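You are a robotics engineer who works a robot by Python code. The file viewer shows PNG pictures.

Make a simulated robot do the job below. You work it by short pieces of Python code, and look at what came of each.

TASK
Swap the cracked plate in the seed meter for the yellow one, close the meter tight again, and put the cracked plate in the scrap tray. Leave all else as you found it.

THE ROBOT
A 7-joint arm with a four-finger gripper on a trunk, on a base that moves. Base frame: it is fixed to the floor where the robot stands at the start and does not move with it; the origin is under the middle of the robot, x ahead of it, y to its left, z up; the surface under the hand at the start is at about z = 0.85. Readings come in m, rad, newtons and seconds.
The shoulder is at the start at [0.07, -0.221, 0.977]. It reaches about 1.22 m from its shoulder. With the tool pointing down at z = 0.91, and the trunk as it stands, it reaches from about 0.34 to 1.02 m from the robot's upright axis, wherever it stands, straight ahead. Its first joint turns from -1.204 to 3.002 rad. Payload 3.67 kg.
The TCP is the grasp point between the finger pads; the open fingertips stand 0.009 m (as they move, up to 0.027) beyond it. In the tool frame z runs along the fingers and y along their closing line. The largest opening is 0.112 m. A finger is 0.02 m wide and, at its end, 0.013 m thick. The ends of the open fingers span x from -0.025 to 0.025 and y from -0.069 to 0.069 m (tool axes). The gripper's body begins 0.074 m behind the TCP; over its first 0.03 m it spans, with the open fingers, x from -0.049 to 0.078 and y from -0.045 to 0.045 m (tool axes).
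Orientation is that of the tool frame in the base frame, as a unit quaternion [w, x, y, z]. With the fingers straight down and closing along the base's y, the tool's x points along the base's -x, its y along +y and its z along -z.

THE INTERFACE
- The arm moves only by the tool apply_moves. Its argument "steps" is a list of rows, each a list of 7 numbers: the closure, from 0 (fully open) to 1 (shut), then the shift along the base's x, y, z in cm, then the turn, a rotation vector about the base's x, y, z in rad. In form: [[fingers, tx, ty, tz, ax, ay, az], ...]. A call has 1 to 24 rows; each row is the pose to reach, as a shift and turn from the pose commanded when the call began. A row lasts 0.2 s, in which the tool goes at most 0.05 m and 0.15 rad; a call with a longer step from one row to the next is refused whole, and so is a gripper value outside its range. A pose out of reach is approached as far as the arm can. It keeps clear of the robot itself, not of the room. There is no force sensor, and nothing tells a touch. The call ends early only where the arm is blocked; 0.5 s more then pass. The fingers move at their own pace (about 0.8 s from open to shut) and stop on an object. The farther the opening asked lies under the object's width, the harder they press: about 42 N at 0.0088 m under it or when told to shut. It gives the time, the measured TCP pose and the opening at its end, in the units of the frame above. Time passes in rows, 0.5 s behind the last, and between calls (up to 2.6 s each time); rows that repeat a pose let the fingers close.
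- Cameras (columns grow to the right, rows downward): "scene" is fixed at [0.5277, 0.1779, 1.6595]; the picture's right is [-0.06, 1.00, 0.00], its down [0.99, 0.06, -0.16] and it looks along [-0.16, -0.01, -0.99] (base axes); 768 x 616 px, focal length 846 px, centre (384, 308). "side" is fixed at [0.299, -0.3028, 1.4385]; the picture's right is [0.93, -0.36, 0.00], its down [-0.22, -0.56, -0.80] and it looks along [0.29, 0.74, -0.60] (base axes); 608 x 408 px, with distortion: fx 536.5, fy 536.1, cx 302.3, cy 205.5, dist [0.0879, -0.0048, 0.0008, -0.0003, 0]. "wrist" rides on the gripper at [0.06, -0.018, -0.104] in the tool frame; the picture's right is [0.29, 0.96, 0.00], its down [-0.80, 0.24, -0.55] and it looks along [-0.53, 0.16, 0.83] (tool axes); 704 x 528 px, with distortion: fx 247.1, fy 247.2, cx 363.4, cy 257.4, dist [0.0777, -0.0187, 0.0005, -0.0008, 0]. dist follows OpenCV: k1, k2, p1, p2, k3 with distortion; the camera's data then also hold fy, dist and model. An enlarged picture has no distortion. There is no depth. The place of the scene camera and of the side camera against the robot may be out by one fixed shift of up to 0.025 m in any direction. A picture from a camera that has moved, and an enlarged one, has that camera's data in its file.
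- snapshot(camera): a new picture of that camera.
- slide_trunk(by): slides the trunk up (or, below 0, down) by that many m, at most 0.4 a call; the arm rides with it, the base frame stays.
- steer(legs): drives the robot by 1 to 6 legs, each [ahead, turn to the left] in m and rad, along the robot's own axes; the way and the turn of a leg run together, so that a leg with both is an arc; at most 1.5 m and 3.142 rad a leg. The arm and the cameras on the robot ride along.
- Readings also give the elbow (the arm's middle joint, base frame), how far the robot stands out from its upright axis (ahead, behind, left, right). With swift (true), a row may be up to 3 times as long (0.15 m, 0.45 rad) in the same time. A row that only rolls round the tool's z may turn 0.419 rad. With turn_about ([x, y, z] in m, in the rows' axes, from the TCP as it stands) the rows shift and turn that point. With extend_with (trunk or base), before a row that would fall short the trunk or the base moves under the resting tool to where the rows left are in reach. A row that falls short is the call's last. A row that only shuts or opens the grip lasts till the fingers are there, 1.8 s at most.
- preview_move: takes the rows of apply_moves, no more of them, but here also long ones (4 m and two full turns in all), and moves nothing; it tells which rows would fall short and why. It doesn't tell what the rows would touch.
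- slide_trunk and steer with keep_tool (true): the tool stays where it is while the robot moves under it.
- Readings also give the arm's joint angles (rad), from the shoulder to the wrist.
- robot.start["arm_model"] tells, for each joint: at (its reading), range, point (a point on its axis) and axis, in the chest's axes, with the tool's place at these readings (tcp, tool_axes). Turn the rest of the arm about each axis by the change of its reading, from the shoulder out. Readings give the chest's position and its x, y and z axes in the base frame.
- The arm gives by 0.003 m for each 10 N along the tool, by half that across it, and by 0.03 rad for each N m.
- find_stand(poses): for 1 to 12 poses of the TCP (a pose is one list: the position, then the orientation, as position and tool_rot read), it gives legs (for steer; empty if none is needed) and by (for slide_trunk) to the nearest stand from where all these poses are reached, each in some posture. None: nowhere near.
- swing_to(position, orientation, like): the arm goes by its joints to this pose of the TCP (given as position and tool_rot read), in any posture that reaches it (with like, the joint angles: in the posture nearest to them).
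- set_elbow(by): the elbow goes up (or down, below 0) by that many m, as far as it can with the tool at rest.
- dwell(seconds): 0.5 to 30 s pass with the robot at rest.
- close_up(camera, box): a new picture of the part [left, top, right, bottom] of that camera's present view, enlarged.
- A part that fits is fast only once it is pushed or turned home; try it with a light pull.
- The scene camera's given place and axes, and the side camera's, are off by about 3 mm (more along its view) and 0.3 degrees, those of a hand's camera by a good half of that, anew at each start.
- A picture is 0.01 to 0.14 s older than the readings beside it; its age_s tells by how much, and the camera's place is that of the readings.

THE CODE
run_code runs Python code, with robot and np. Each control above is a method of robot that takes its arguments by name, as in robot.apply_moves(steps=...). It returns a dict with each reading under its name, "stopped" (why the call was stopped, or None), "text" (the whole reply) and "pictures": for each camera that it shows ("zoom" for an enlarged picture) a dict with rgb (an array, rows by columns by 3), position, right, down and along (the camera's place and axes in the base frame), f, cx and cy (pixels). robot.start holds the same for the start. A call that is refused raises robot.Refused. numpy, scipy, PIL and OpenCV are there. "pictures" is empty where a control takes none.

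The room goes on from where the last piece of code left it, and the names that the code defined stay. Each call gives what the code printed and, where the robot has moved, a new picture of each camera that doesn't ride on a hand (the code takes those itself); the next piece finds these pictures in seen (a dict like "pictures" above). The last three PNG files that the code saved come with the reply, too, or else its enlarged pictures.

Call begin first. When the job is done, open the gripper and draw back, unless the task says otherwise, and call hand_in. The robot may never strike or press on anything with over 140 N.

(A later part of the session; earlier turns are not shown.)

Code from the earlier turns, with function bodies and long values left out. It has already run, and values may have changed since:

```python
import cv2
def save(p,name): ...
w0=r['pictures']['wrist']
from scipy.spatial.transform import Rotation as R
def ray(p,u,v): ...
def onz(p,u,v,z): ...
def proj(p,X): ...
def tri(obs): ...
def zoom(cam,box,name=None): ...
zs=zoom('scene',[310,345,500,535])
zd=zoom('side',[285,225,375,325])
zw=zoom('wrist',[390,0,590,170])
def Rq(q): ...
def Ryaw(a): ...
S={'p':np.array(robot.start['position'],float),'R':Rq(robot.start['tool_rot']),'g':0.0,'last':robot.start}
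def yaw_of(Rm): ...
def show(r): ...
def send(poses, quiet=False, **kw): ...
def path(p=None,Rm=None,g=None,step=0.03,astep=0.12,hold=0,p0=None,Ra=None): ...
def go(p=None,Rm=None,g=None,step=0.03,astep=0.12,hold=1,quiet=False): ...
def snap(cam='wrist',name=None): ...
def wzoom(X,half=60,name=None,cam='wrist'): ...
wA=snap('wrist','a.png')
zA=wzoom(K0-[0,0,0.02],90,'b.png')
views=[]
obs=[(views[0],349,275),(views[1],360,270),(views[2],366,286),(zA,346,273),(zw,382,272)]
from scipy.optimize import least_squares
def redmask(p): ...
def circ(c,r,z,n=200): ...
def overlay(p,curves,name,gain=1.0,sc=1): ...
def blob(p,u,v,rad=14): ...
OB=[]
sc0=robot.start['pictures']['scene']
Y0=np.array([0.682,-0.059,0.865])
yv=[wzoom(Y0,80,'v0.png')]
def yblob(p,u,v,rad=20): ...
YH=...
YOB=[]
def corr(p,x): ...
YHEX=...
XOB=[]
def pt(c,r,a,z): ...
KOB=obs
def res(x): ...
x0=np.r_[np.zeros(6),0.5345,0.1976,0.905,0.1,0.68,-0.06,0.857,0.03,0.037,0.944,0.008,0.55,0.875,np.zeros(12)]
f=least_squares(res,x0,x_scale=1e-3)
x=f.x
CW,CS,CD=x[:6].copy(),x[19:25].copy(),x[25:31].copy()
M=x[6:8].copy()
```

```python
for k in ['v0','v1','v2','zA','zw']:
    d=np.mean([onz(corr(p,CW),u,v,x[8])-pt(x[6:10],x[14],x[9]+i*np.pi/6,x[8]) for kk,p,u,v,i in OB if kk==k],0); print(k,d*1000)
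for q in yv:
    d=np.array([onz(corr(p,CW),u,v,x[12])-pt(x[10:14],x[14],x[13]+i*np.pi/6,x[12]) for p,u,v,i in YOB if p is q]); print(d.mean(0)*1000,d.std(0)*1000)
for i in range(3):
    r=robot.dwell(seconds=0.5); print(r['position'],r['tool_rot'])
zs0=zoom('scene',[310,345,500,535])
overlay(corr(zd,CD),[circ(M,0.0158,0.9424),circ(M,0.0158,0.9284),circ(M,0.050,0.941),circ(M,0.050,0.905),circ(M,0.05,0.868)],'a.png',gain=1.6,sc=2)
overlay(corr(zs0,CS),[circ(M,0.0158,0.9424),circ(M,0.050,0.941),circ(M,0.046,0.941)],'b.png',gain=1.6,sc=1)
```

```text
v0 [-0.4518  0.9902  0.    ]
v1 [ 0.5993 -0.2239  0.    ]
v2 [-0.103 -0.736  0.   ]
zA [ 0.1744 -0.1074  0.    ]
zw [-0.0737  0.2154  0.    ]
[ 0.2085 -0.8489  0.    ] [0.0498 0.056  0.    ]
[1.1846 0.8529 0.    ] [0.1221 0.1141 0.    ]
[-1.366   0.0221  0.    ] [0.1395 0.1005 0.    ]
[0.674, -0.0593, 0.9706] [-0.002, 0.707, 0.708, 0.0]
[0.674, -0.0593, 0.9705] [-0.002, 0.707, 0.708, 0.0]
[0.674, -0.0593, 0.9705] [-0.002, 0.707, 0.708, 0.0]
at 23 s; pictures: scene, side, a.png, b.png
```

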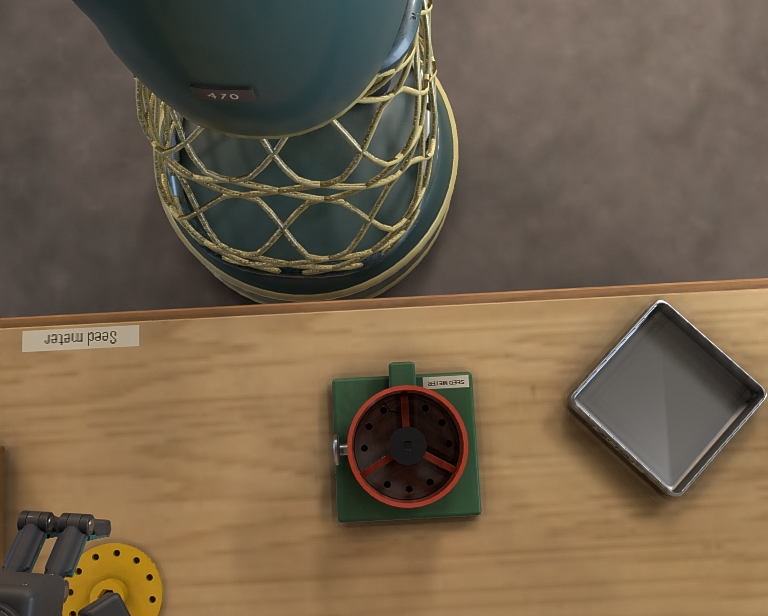

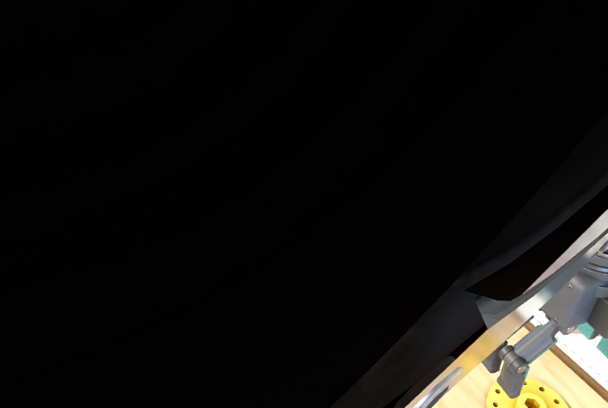

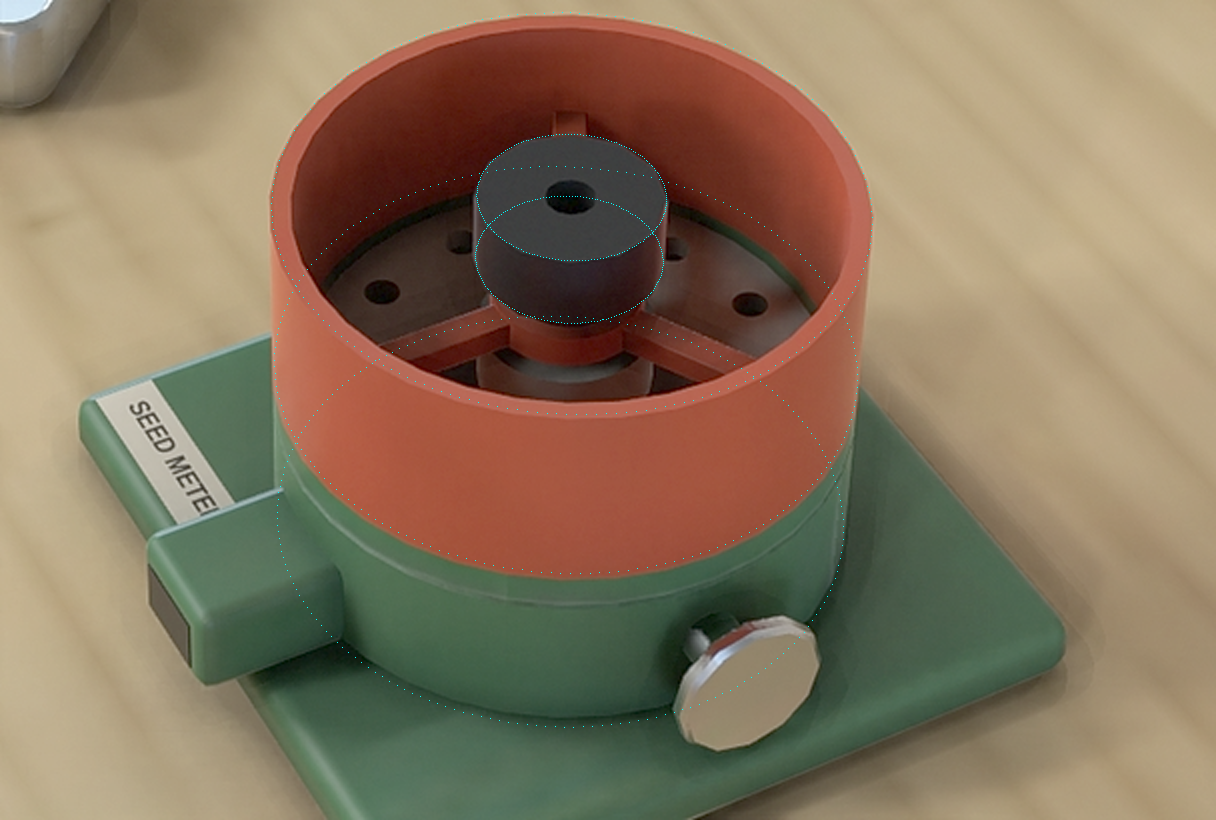

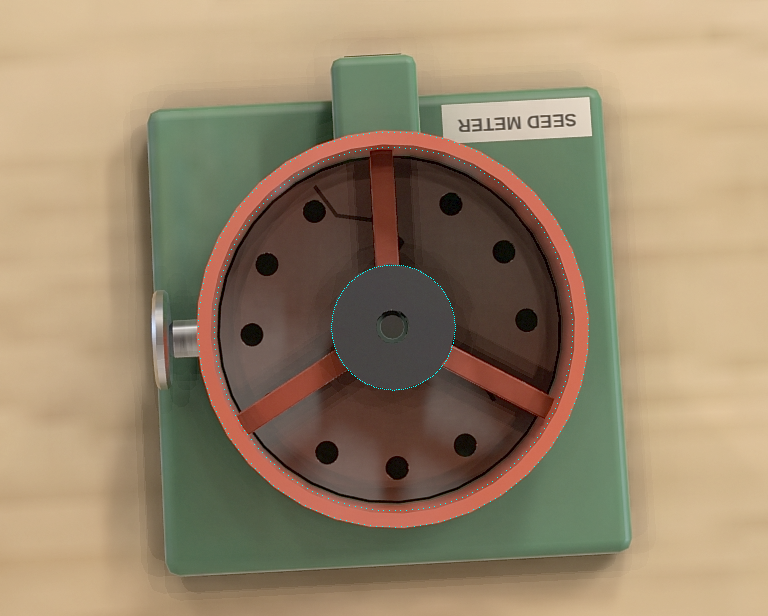

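```python
go([0.66,-0.04,1.04],Ryaw(0),astep=0.14)
go([M[0],M[1],1.02],hold=1)
r=go(g=0.6,hold=4)
pw=snap('wrist','a.png')
zf=wzoom([M[0],M[1],1.01],45,'b.png',cam='side')
r6=r
```

```text
t 27.0 pos [ 0.6607 -0.0398  1.0399] err mm [ 0.7  0.2 -0.1] yaw -0.0 roterr [0.11 0.   0.  ] w 0.1121 q [ 2.62  0.35  0.76  1.8  -0.63 -1.23  0.86] stopped None
t 29.4 pos [0.5343 0.1978 1.0219] err mm [-0.1  0.5  1.9] yaw -0.11 roterr [ 0.    0.   -0.11] w 0.1121 q [ 2.66  0.01  0.98  1.8  -0.46 -1.11  1.14] stopped None
t 31.6 pos [0.5348 0.1976 1.0232] err mm [0.4 0.3 3.2] yaw 0.0 roterr [0.11 0.11 0.  ] w 0.0447 q [ 2.66  0.02  0.98  1.8  -0.46 -1.11  1.14] stopped None
at 32 s; pictures: scene, side, a.png, b.png
```

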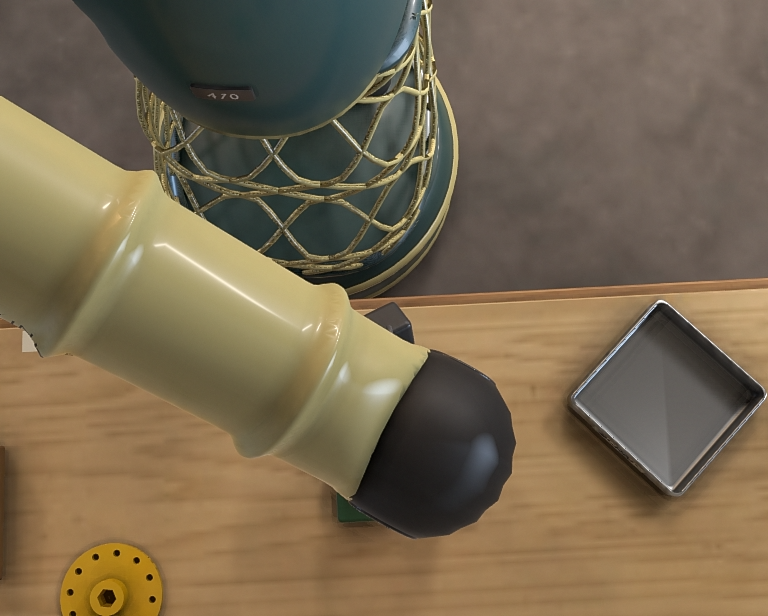

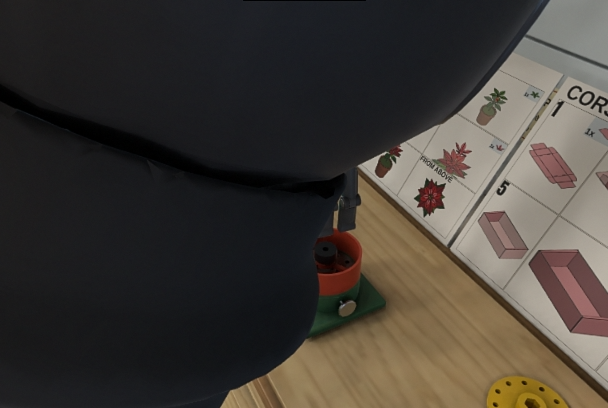

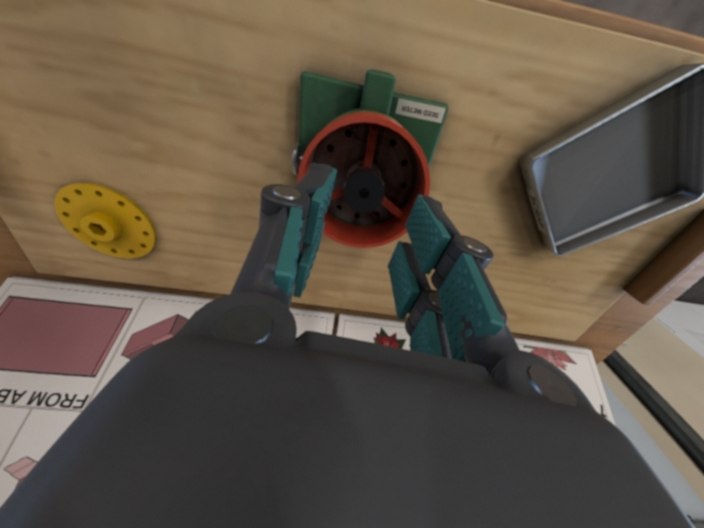

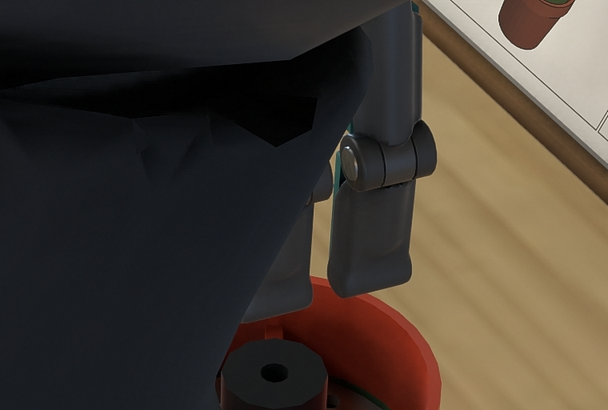

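```python
print(r6['text'])
r=robot.set_elbow(by=0.06); print(r['text']); S['last']=r
zf=wzoom([M[0],M[1],1.0],45,'b.png',cam='side')
zg=zoom('wrist',[260,140,500,320],'a.png')
```

```text
t: 31.6
position: [0.5348, 0.1976, 1.0232]
tool_rot: [-0.001, 0.0, 1.0, 0.001]
width: 0.0447
joint angles: [2.655, 0.016, 0.981, 1.798, -0.457, -1.114, 1.136]
elbow: [0.331, -0.1976, 1.4266]
joints allow a turn about the tool's z of: [1.571, -4.712]
trunk travel left (down, up): [-0.425, 0.415]
robot x, y, heading: [-0.0054, 0.0019, 0.0]
stands out: [0.596, 0.28, 0.3, 0.304]
chest position: [0.0, -0.0001, 0.9768]
chest axes: [[1.0, 0.0, -0.0001], [0.0, 1.0, 0.0003], [0.0001, -0.0003, 1.0]]
t: 32.8
position: [0.5345, 0.1976, 1.0229]
tool_rot: [-0.001, 0.0, 1.0, 0.001]
width: 0.0447
joint angles: [2.805, -0.105, 0.819, 1.799, -0.199, -1.044, 0.913]
elbow: [0.2634, -0.1382, 1.4528]
out of reach, approached as far as the arm can: row 1
trunk travel left (down, up): [-0.425, 0.415]
robot x, y, heading: [-0.0054, 0.0019, 0.0]
stands out: [0.601, 0.28, 0.3, 0.3]
chest position: [0.0001, -0.0, 0.9771]
chest axes: [[1.0, 0.0, -0.0002], [0.0, 1.0, 0.0003], [0.0002, -0.0003, 1.0]]
at 33 s; pictures: scene, side, b.png, a.png
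```

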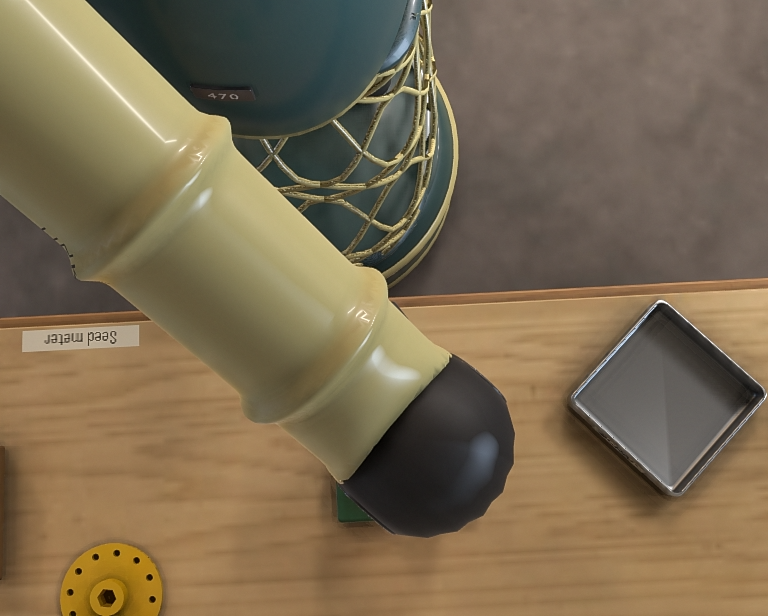

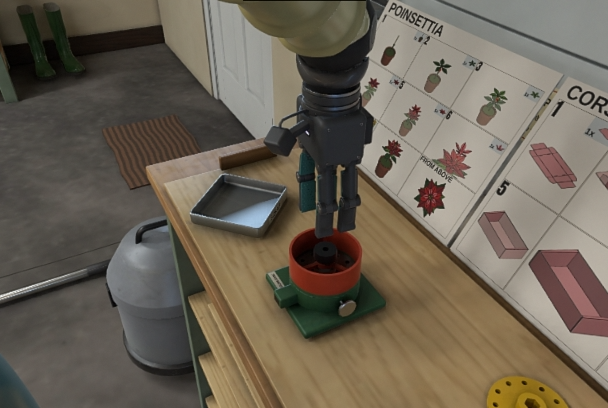

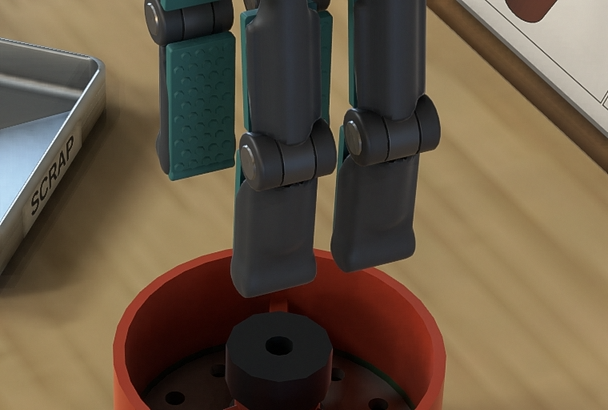

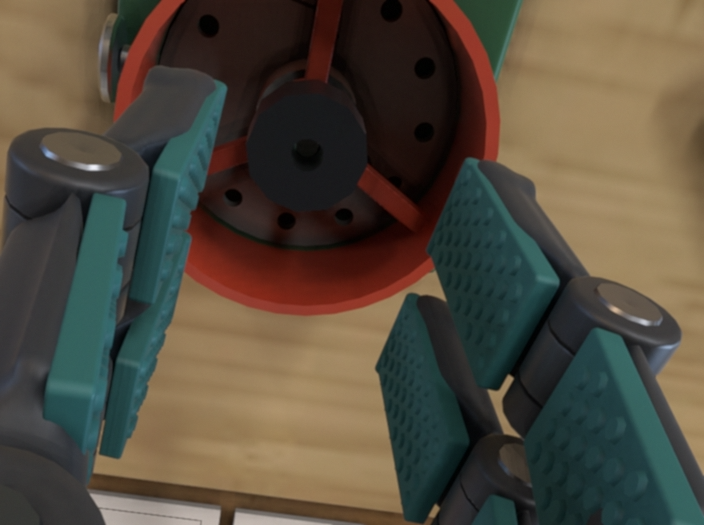

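```python
P=np.array(r['position']);Rm=Rq(r['tool_rot'])
def totool(X,r=None):
    r=r or S['last']; return Rq(r['tool_rot']).inv().apply(np.array(X)-r['position'])
a=tri([(corr(zf,CD),170,180),(corr(zg,CW),467,158)]); print(totool(a[0]),a[1])
a=tri([(corr(zf,CD),236,169),(corr(zg,CW),428,251)]); print(totool(a[0]),a[1])
# using plane y=+w/2 in tool
for uv in [(467,158),(428,251),(407,293),(376,370)]:
    o,d=ray(corr(zg,CW),*uv); o=totool(o); d=Rm.inv().apply(d); print(o+d*(0.02235-o[1])/d[1])
for uv in [(227,86)]:
    o,d=ray(corr(zg,CW),*uv); o=totool(o); d=Rm.inv().apply(d); print(o+d*(0.025-o[0])/d[0])
for uv in [(246,297),(314,283),(345,272),(414,255)]:
    o,d=ray(corr(zf,CD),*uv); o=totool(o); d=Rm.inv().apply(d); print(o+d*(-0.034-o[1])/d[1])
print('knob',onz(corr(zg,CW),307,151,0.9424))
```

```text
[0.025  0.0252 0.029 ] [0.0006 0.0006]
[0.0038 0.0261 0.0314] [0.0005 0.0005]
[0.0267 0.0224 0.0202]
[0.0083 0.0224 0.0193]
[-0.002   0.0224  0.0209]
[-0.0203  0.0224  0.0193]
[ 0.025  -0.0209  0.0257]
[ 0.0261 -0.034   0.0266]
[ 0.0056 -0.034   0.0278]
[-0.0038 -0.034   0.0266]
[-0.0251 -0.034   0.0267]
knob [0.5343 0.1986 0.9424]
at 33 s; pictures: none, as the robot has not moved
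```

```python
rg=r
# nominal camera in the tool frame
def camtool(p,r):
    Ri=Rq(r['tool_rot']).inv(); q=dict(p); q['position']=Ri.apply(np.array(p['position'])-r['position'])
    for k in ['right','down','along']: q[k]=Ri.apply(p[k])
    return q
print(camtool(w0,robot.start)['position'],camtool(zg,rg)['position'])
NT=camtool(w0,robot.start)
NT['position']=np.array([0.06,-0.018,-0.104])+0*NT['position']
print(camtool(w0,robot.start)['position'],[NT[k] for k in ['right','down','along']])
def astool(p):
    q=dict(p); c=camtool(w0,robot.start)
    for k in ['position','right','down','along']: q[k]=c[k]
    return q
gz=astool(zg); gv=astool(views[0]); gw=astool(w0)
allv=[views[0],views[1],views[2],zA,zw]+yv
def vid(p): return [i for i,q in enumerate(allv) if q is p][0]
def res2(x):
    cw=x[:6]; m=x[6:10]; y=x[10:14]; rh=x[14]; zk=x[15]; hx=x[16:19]; cs=x[19:25]; cd=x[25:31]; g=x[31:39]; nz=x[39:].reshape(-1,6)
    cams=[corr(corr(p,cw),nz[i]) for i,p in enumerate(allv)]; czs=corr(zs,cs); czd=corr(zd,cd)
    o=[]
    for k,p,u,v,i in OB: o+=list((proj(czs if k=='zs' else czd if k=='zd' else cams[vid(p)],pt(m,rh,m[3]+i*np.pi/6,m[2]))[0]-[u,v])/0.8)
    for p,u,v,i in YOB: o+=list((proj(cams[vid(p)],pt(y,rh,y[3]+i*np.pi/6,y[2]))[0]-[u,v])/0.6)
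    for p,u,v,i in XOB: o+=list((proj(cams[vid(p)],pt(y,hx[0],hx[1]+i*np.pi/3,hx[2]))[0]-[u,v])/1.0)
    for p,u,v in KOB: o+=list((proj(cams[vid(p)],[m[0],m[1],zk])[0]-[u,v])/1.0)
    o+=list((proj(czs,[m[0],m[1],zk])[0]-[393,326])/1.)+list((proj(czd,[m[0],m[1],zk])[0]-[286,98])/1.)
    c=corr(gz,cw); hw,zt,xp,yp,zp=g[:5]
    for X,uv in [([0.025,hw,zt],(467,158)),([0.005,hw,zt],(428,251)),([-0.005,hw,zt],(407,293)),([-0.025,hw,zt],(376,370)),([0.025,-hw,zt],(227,86))]: o+=list((proj(c,X)[0]-uv)/2.5)
    for X,uv in [([xp,-yp,zp],(81,151)),([xp,yp,zp],(629,303))]: o+=list((proj(c,X)[0]-uv)/1.5)
    c=corr(gv,cw); hw2,zt2=g[5:7]
    for X,uv in [([0.025,-hw2,zt2],(71,181)),([0.005,-hw2,zt2],(66,296)),([-0.005,-hw2,zt2],(62,345)),([0.025,hw2,zt2],(684,365)),([0.005,hw2,zt2],(631,448)),([-0.005,hw2,zt2],(605,487))]: o+=list((proj(c,X)[0]-uv)/2.5)
    o+=[(hw-0.0226)/0.0005,(hw2-0.0563)/0.0005,g[7]]
    o+=list(cw[:3]/0.0015)+list(cw[3:]/0.003)+list(cs[:3]/0.015)+list(cs[3:]/0.005)+list(cd[:3]/0.015)+list(cd[3:]/0.005)
    o+=list((nz[:,:3]/0.0007).ravel())+list((nz[:,3:]/0.002).ravel())
    return np.array(o)
x1=np.r_[x,0.0224,0.026,0.027,0.03,-0.01,0.056,0.009,0,np.zeros(6*len(allv))]
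f=least_squares(res2,x1,x_scale=1e-3); x2=f.x
print('rms',np.sqrt(np.mean(f.fun**2))); print('cw',x2[:6],'\nmeter',x2[6:10],np.degrees(x2[9]),'\nyellow',x2[10:14],np.degrees(x2[13]),'rh',x2[14],'zk',x2[15],'hex',x2[16:19],np.degrees(x2[17]),'\ncs',x2[19:25],'cd',x2[25:31],'\ng',x2[31:39]); print(x2[39:].reshape(-1,6)*1000)
print('sd',np.sqrt(np.diag(np.linalg.inv(f.jac.T@f.jac)))[:19]); print(f.fun[-(48+18+3+26):-(48+18)])
```

```text
[ 0.0594 -0.0177 -0.1047] [ 0.06   -0.0171 -0.1031]
[ 0.0594 -0.0177 -0.1047] [array([0.2871, 0.9579, 0.001 ]), array([-0.7975,  0.2396, -0.5537]), array([-0.5307,  0.1581,  0.8327])]
rms 0.4445715715760408
cw [-0.001  -0.0009 -0.0008  0.0005  0.0008 -0.0003] 
meter [0.5346 0.1974 0.9005 0.1065] 6.102303379926942 
yellow [ 0.6809 -0.0581  0.8616 -0.0254] -1.453759825111594 rh 0.03726144817170968 zk 0.9407885110411713 hex [0.0085 0.5135 0.874 ] 29.424126060032087 
cs [-0.0008  0.0102  0.0046  0.0019  0.0003  0.0011] cd [ 0.0052  0.005   0.0045  0.0001  0.0026 -0.0022] 
g [ 0.0226  0.0247  0.0257  0.0357 -0.0224  0.056   0.0082 -0.    ]
[[-0.4417  0.4323 -0.2825 -0.5917 -1.1918 -0.7417]
 [ 0.4126  0.139   0.8541 -0.4205  0.8255  0.204 ]
 [-0.3052 -0.3361  0.0677  0.2473 -0.2982  0.0851]
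 [ 0.1455  0.4073 -0.5931  0.3594 -0.11   -0.3129]
 [-0.5866 -0.2227  0.1976  0.3218 -1.3402 -0.9009]
 [ 0.1993  0.5935  0.5182 -0.887   0.7426  0.8265]
 [-0.2923 -0.899   0.1076  1.3208 -0.6071  0.4273]
 [ 0.8889  0.7904 -0.3073 -1.2775  2.7058  0.1364]]
sd [0.0003 0.0009 0.0013 0.0018 0.0018 0.0016 0.0004 0.0004 0.0021 0.0021
 0.0005 0.0005 0.002  0.0022 0.0002 0.0019 0.0001 0.0072 0.0019]
[ 0.2687 -0.2775 -0.6098  0.3119  0.4297  0.3913 -0.4255 -0.0114 -0.0357
 -0.7135  0.1026 -0.3668 -0.1164  0.4161  0.2778  0.0703 -0.5434 -0.0741
 -0.1715  0.2867  0.2196 -0.7914 -0.2301  0.1438  0.5689 -0.318  -0.0972
 -0.6145 -0.    ]
at 33 s; pictures: none, as the robot has not moved
```

```python
CW,CS,CD=x2[:6].copy(),x2[19:25].copy(),x2[25:31].copy(); M=x2[6:8].copy(); Y=x2[10:12].copy()
CAMT=[]
def wsnap(X,half=60,name=None,gain=1.0):
    z=wzoom(X,half,None); CAMT.append(camtool(z,S['last']))
    z=corr(z,CW)
    if name: overlay(z,[],name,gain=gain)
    return z
def sside(X,half=45,name=None,gain=1.0):
    z=corr(wzoom(X,half,None,cam='side'),CD)
    if name: overlay(z,[],name,gain=gain)
    return z
r=go([M[0],M[1],0.98],Ryaw(0),g=0.62,step=0.015,hold=3)
z1=wsnap([M[0],M[1],0.94],80,'a.png',1.4); z2=sside([M[0],M[1],0.94],45,'b.png',1.4)
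```

```text
t 34.1 pos [0.5339 0.1966 0.9803] err mm [-0.7 -0.8  0.3] yaw -0.0 roterr [0.   0.11 0.  ] w 0.0426 q [ 2.75 -0.1   0.83  1.84 -0.27 -0.98  0.97] stopped None
at 34 s; pictures: scene, side, a.png, b.png
```

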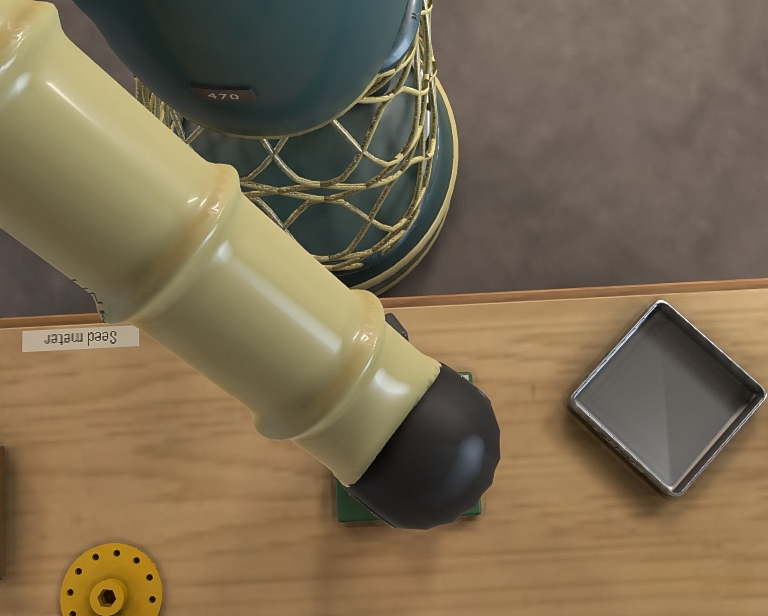

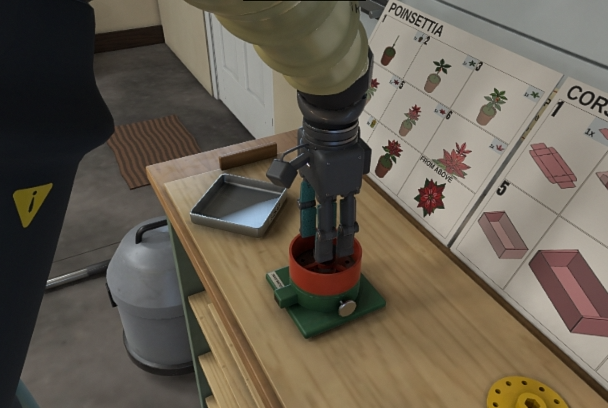

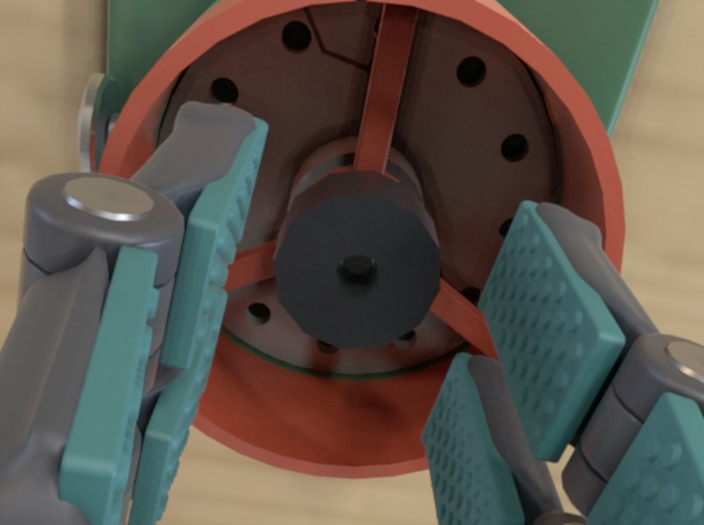

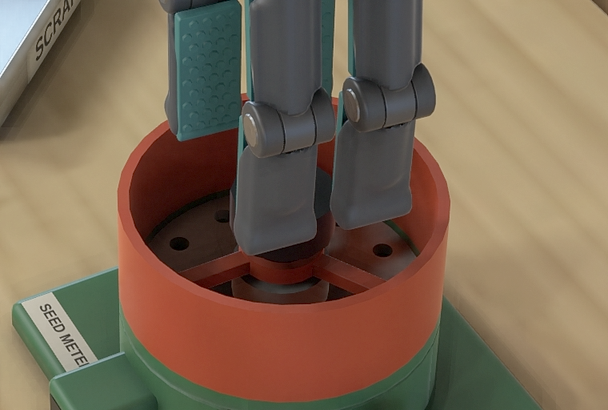

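```python
def T(z):
    # picture with camera in tool frame (calibrated)
    c=corr(camtool(w0,robot.start),CW); q=dict(z)
    for k in ['position','right','down','along']: q[k]=c[k]
    return q
print('knob in tool',onz(T(z1),357,270,0.9803-0.9412),'base',onz(z1,357,270,0.9412))
r=go([M[0],M[1],0.955],step=0.008,hold=2)
z1=wsnap([M[0],M[1],0.94],80,'a.png',1.4)
r=go(g=1.0,hold=2)
z3=wsnap([M[0],M[1],0.93],100,'c.png',1.4); z2=sside([M[0],M[1],0.92],55,'b.png',1.4)
```

```text
knob in tool [-0.0005  0.0009  0.0391] base [0.5345 0.1971 0.9412]
t 35.4 pos [0.535  0.196  0.9569] err mm [ 0.4 -1.4  1.9] yaw 0.0 roterr [0.11 0.11 0.  ] w 0.0426 q [ 2.73 -0.12  0.82  1.86 -0.27 -0.93  0.97] stopped None
t 36.4 pos [0.5352 0.1965 0.957 ] err mm [ 0.6 -0.9  2. ] yaw 0.0 roterr [0.11 0.11 0.  ] w 0.0281 q [ 2.73 -0.12  0.82  1.86 -0.27 -0.93  0.97] stopped None
at 36 s; pictures: scene, side, a.png, c.png, b.png
```

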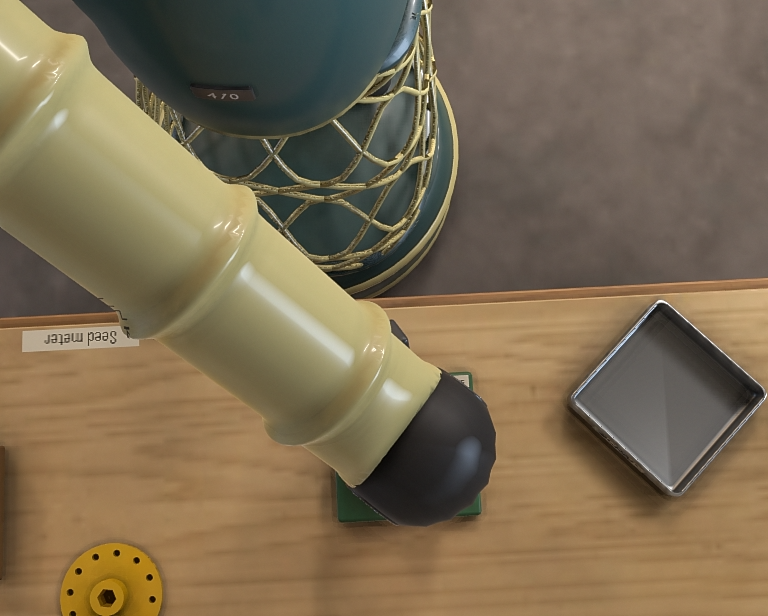

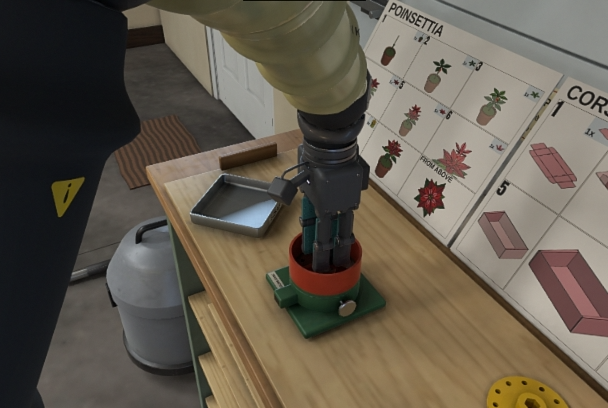

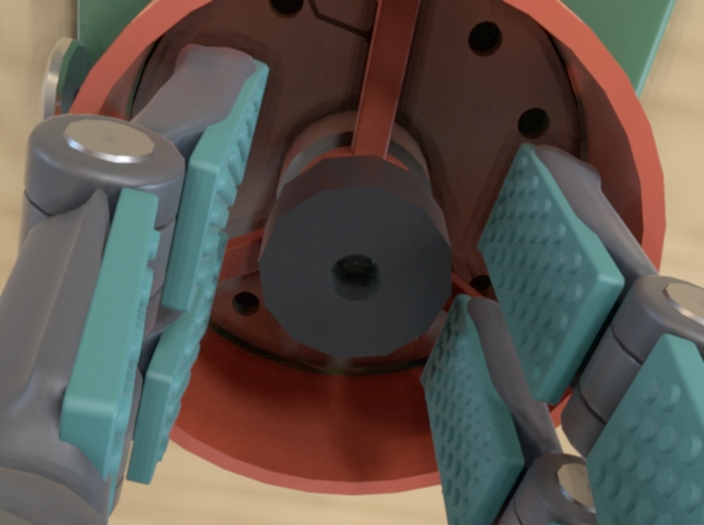

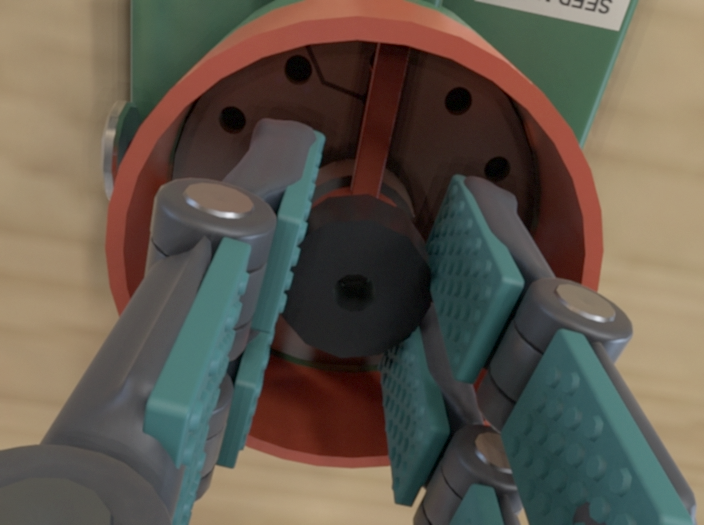

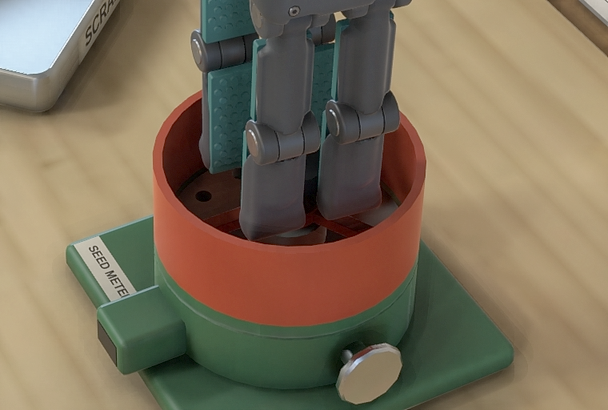

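```python
zb=z2
r=go(Rm=Ryaw(np.radians(25)),astep=0.05,hold=2)
z3=wsnap([M[0],M[1],0.93],100,'c.png',1.6); z2=sside([M[0],M[1],0.92],55,'b.png',1.4)
```

```text
t 38.7 pos [0.5352 0.1965 0.9571] err mm [ 0.6 -0.9  2.1] yaw 24.6 roterr [ 0.2   0.16 -0.4 ] w 0.0281 q [ 2.65 -0.06  0.9   1.86 -0.42 -0.96  0.66] stopped None
at 39 s; pictures: scene, side, c.png, b.png
```

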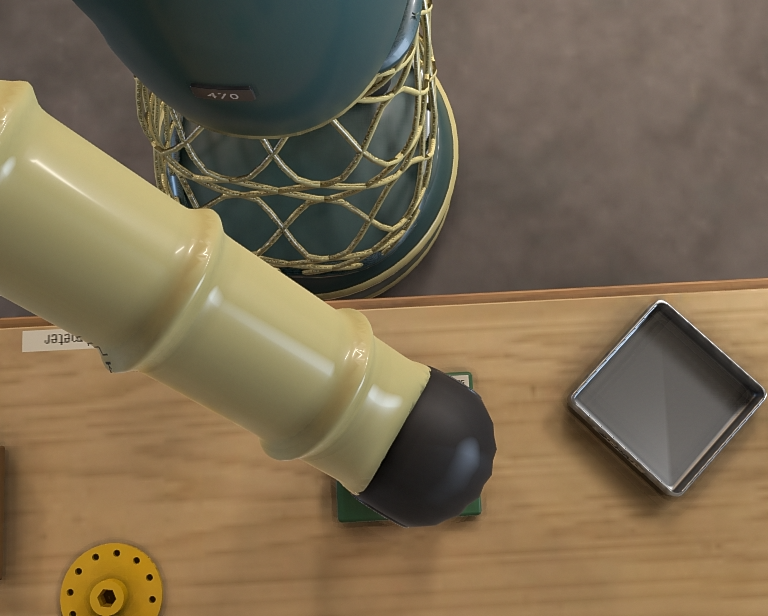

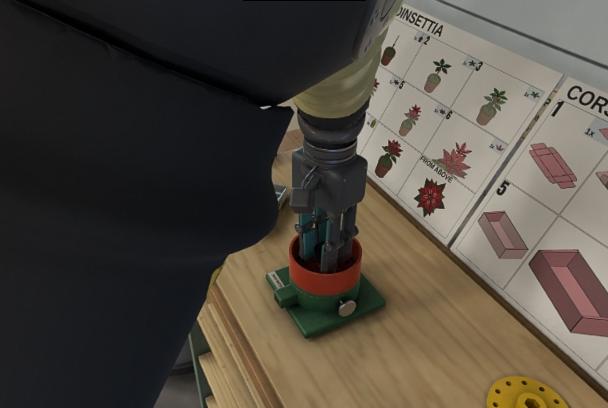

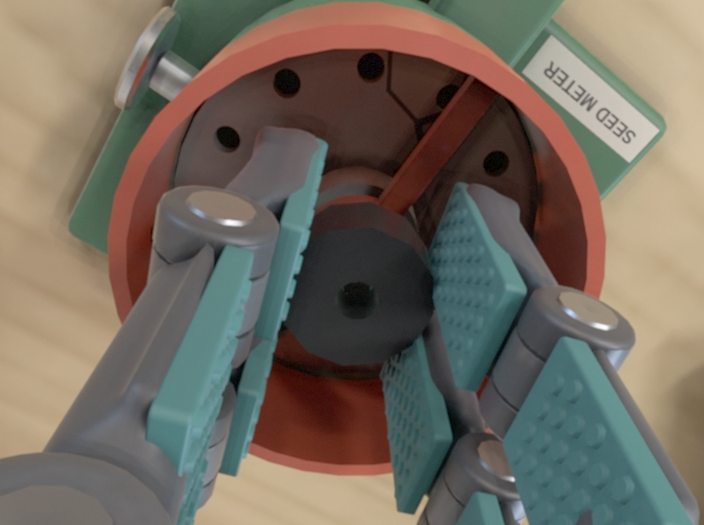

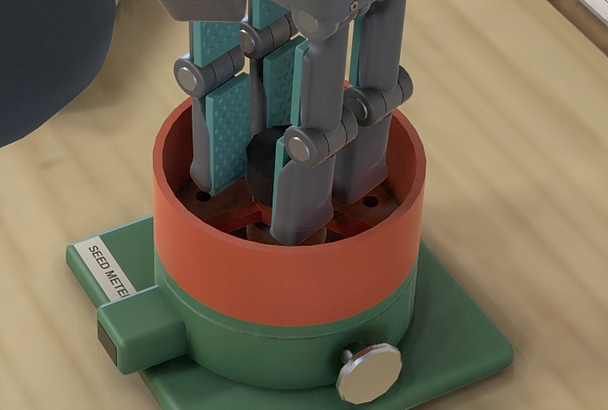

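```python
S['yaw']=25.0
def turn(yaw,z=None,dstep=0.12,g=None,hold=1,xy=None,quiet=False):
    a0=S['yaw']; p0=S['p'].copy(); p1=p0.copy()
    if z is not None: p1[2]=z
    if xy is not None: p1[:2]=xy
    g=S['g'] if g is None else g
    n=max(1,int(np.ceil(abs(np.radians(yaw-a0))/dstep)))
    poses=[(g,p0+(p1-p0)*k/n,Ryaw(np.radians(a0+(yaw-a0)*k/n))) for k in range(1,n+1)]
    poses+=[poses[-1]]*hold
    m=max(1,min(24,int(2.9/dstep)))
    for i in range(0,len(poses),m):
        r=send(poses[i:i+m],quiet=True)
        if r['stopped'] or 'out of reach' in r['text']:
            print(r['text']); y=np.degrees(yaw_of(Rq(r['tool_rot']))); ref=a0+(yaw-a0)*min(1,(i+m/2)/n)
            S['yaw']=y+360*round((ref-y)/360); return r
    S['yaw']=yaw
    if not quiet: show(r)
    return r
r=turn(115,z=0.9555)
z3=wsnap([M[0],M[1],0.93],100,'a.png',1.6)
r=turn(205,z=0.9562); print(r['text'])
z4=wsnap([M[0],M[1],0.93],100,'c.png',1.6); z2=sside([M[0],M[1],0.92],55,'b.png',1.4)
```

```text
t 41.9 pos [0.5351 0.1958 0.9561] err mm [ 0.5 -1.6  0.6] yaw 115.0 roterr [-0.04  0.16  0.  ] w 0.0281 q [ 2.37  0.11  1.18  1.86 -0.82 -1.18 -0.58] stopped None
t 45.0 pos [0.535  0.1957 0.9564] err mm [ 0.4 -1.7  0.2] yaw -154.93 roterr [-0.2  -0.16  0.07] w 0.0281 q [ 2.11  0.18  1.44  1.86 -1.06 -1.41 -1.98] stopped None
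t: 45.0
position: [0.535, 0.1957, 0.9564]
tool_rot: [0.002, 0.976, 0.217, 0.001]
width: 0.0281
joint angles: [2.114, 0.178, 1.436, 1.861, -1.065, -1.407, -1.979]
elbow: [0.5164, -0.2785, 1.2403]
joints allow a turn about the tool's z of: [4.363, -1.047]
trunk travel left (down, up): [-0.425, 0.415]
robot x, y, heading: [-0.0054, 0.0019, 0.0]
stands out: [0.618, 0.28, 0.3, 0.35]
chest position: [0.0001, -0.0003, 0.9786]
chest axes: [[1.0, -0.0002, -0.0003], [0.0002, 1.0, 0.0003], [0.0003, -0.0003, 1.0]]
at 45 s; pictures: scene, side, a.png, c.png, b.png
```

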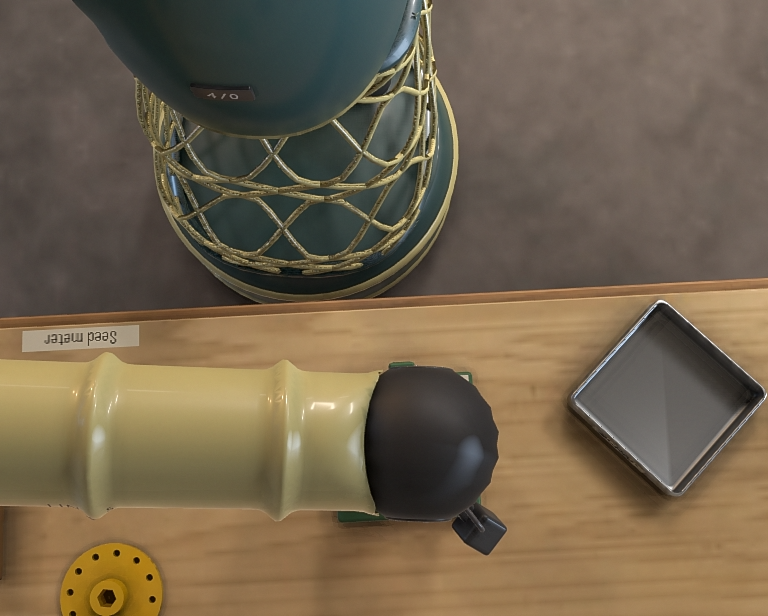

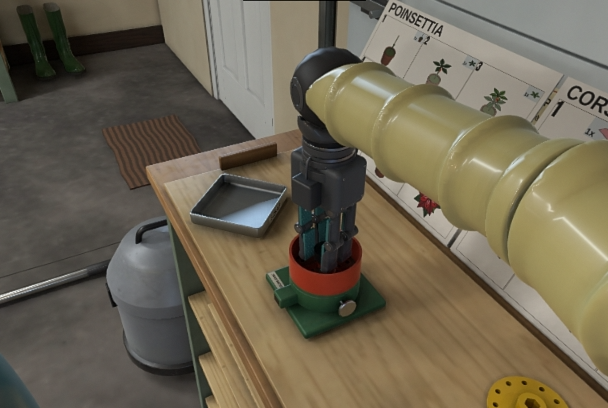

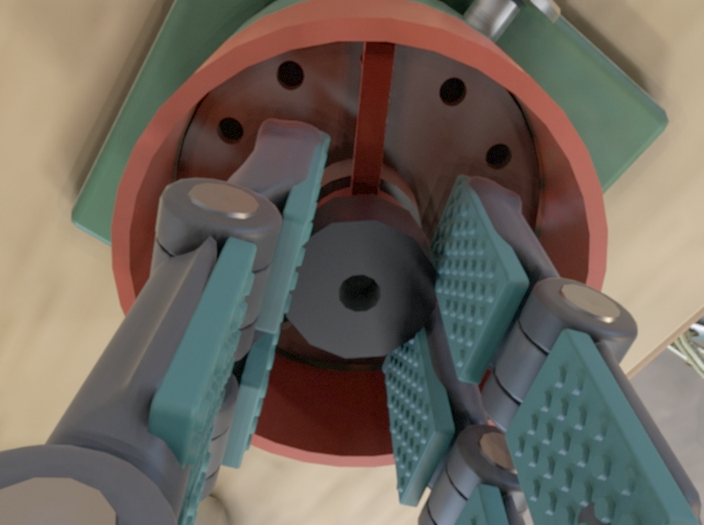

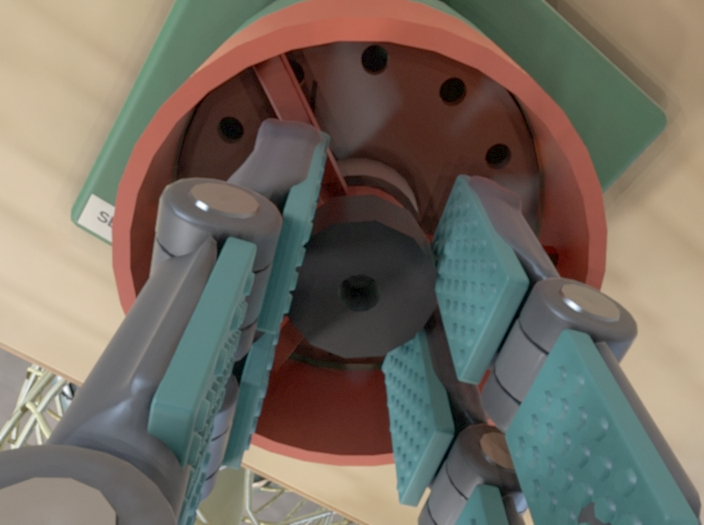

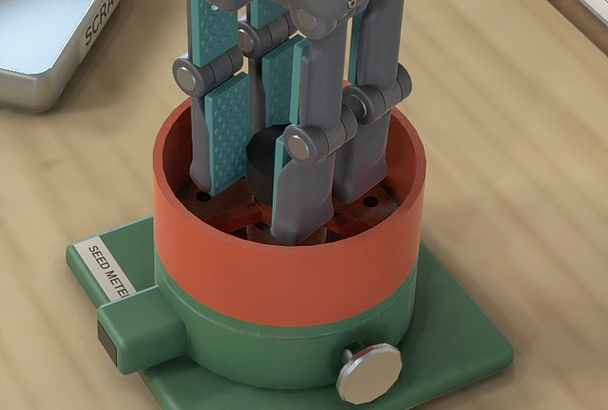

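```python
r=turn(245,z=0.9565); total=245
r=go(g=0.62,hold=2)
r=turn(25,dstep=0.3,z=0.957)
r=go([M[0],M[1],1.02],step=0.02)
r=robot.set_elbow(by=0.06); S['last']=r; show(r)
zd1=zoom('side',[285,225,375,325]); 
overlay(corr(zd1,CD),[circ(M,0.0158,0.9408),circ(M,0.050,0.9395)],'a.png',gain=1.6,sc=2)
overlay(corr(zd,CD),[circ(M,0.0158,0.9408),circ(M,0.050,0.9395)],'b.png',gain=1.6,sc=2)
```

```text
t 46.5 pos [0.535  0.1956 0.9566] err mm [ 0.4 -1.8  0.1] yaw -115.07 roterr [-0.13 -0.22 -0.07] w 0.0281 q [ 2.03  0.19  1.52  1.86 -1.13 -1.49 -2.63] stopped None
t 47.4 pos [0.5353 0.1953 0.9564] err mm [ 0.7 -2.1 -0.1] yaw -115.07 roterr [-0.13 -0.22 -0.07] w 0.0426 q [ 2.03  0.19  1.52  1.86 -1.13 -1.49 -2.63] stopped None
t 51.1 pos [0.5344 0.1972 0.9576] err mm [-0.2 -0.2  0.6] yaw 24.96 roterr [ 0.45  0.1  -0.04] w 0.0426 q [ 2.64 -0.04  0.91  1.86 -0.44 -0.97  0.68] stopped None
t 52.2 pos [0.5344 0.1973 1.0195] err mm [-0.2 -0.1 -0.5] yaw 25.18 roterr [0.34 0.07 0.18] w 0.0426 q [ 2.69 -0.01  0.94  1.8  -0.4  -1.09  0.65] stopped None
t 53.6 pos [0.5343 0.1978 1.0193] err mm [-0.3  0.4 -0.7] yaw 25.18 roterr [0.34 0.07 0.18] w 0.0426 q [ 2.89 -0.2   0.72  1.8  -0.02 -1.02  0.31] stopped None
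at 54 s; pictures: scene, side, a.png, b.png
```

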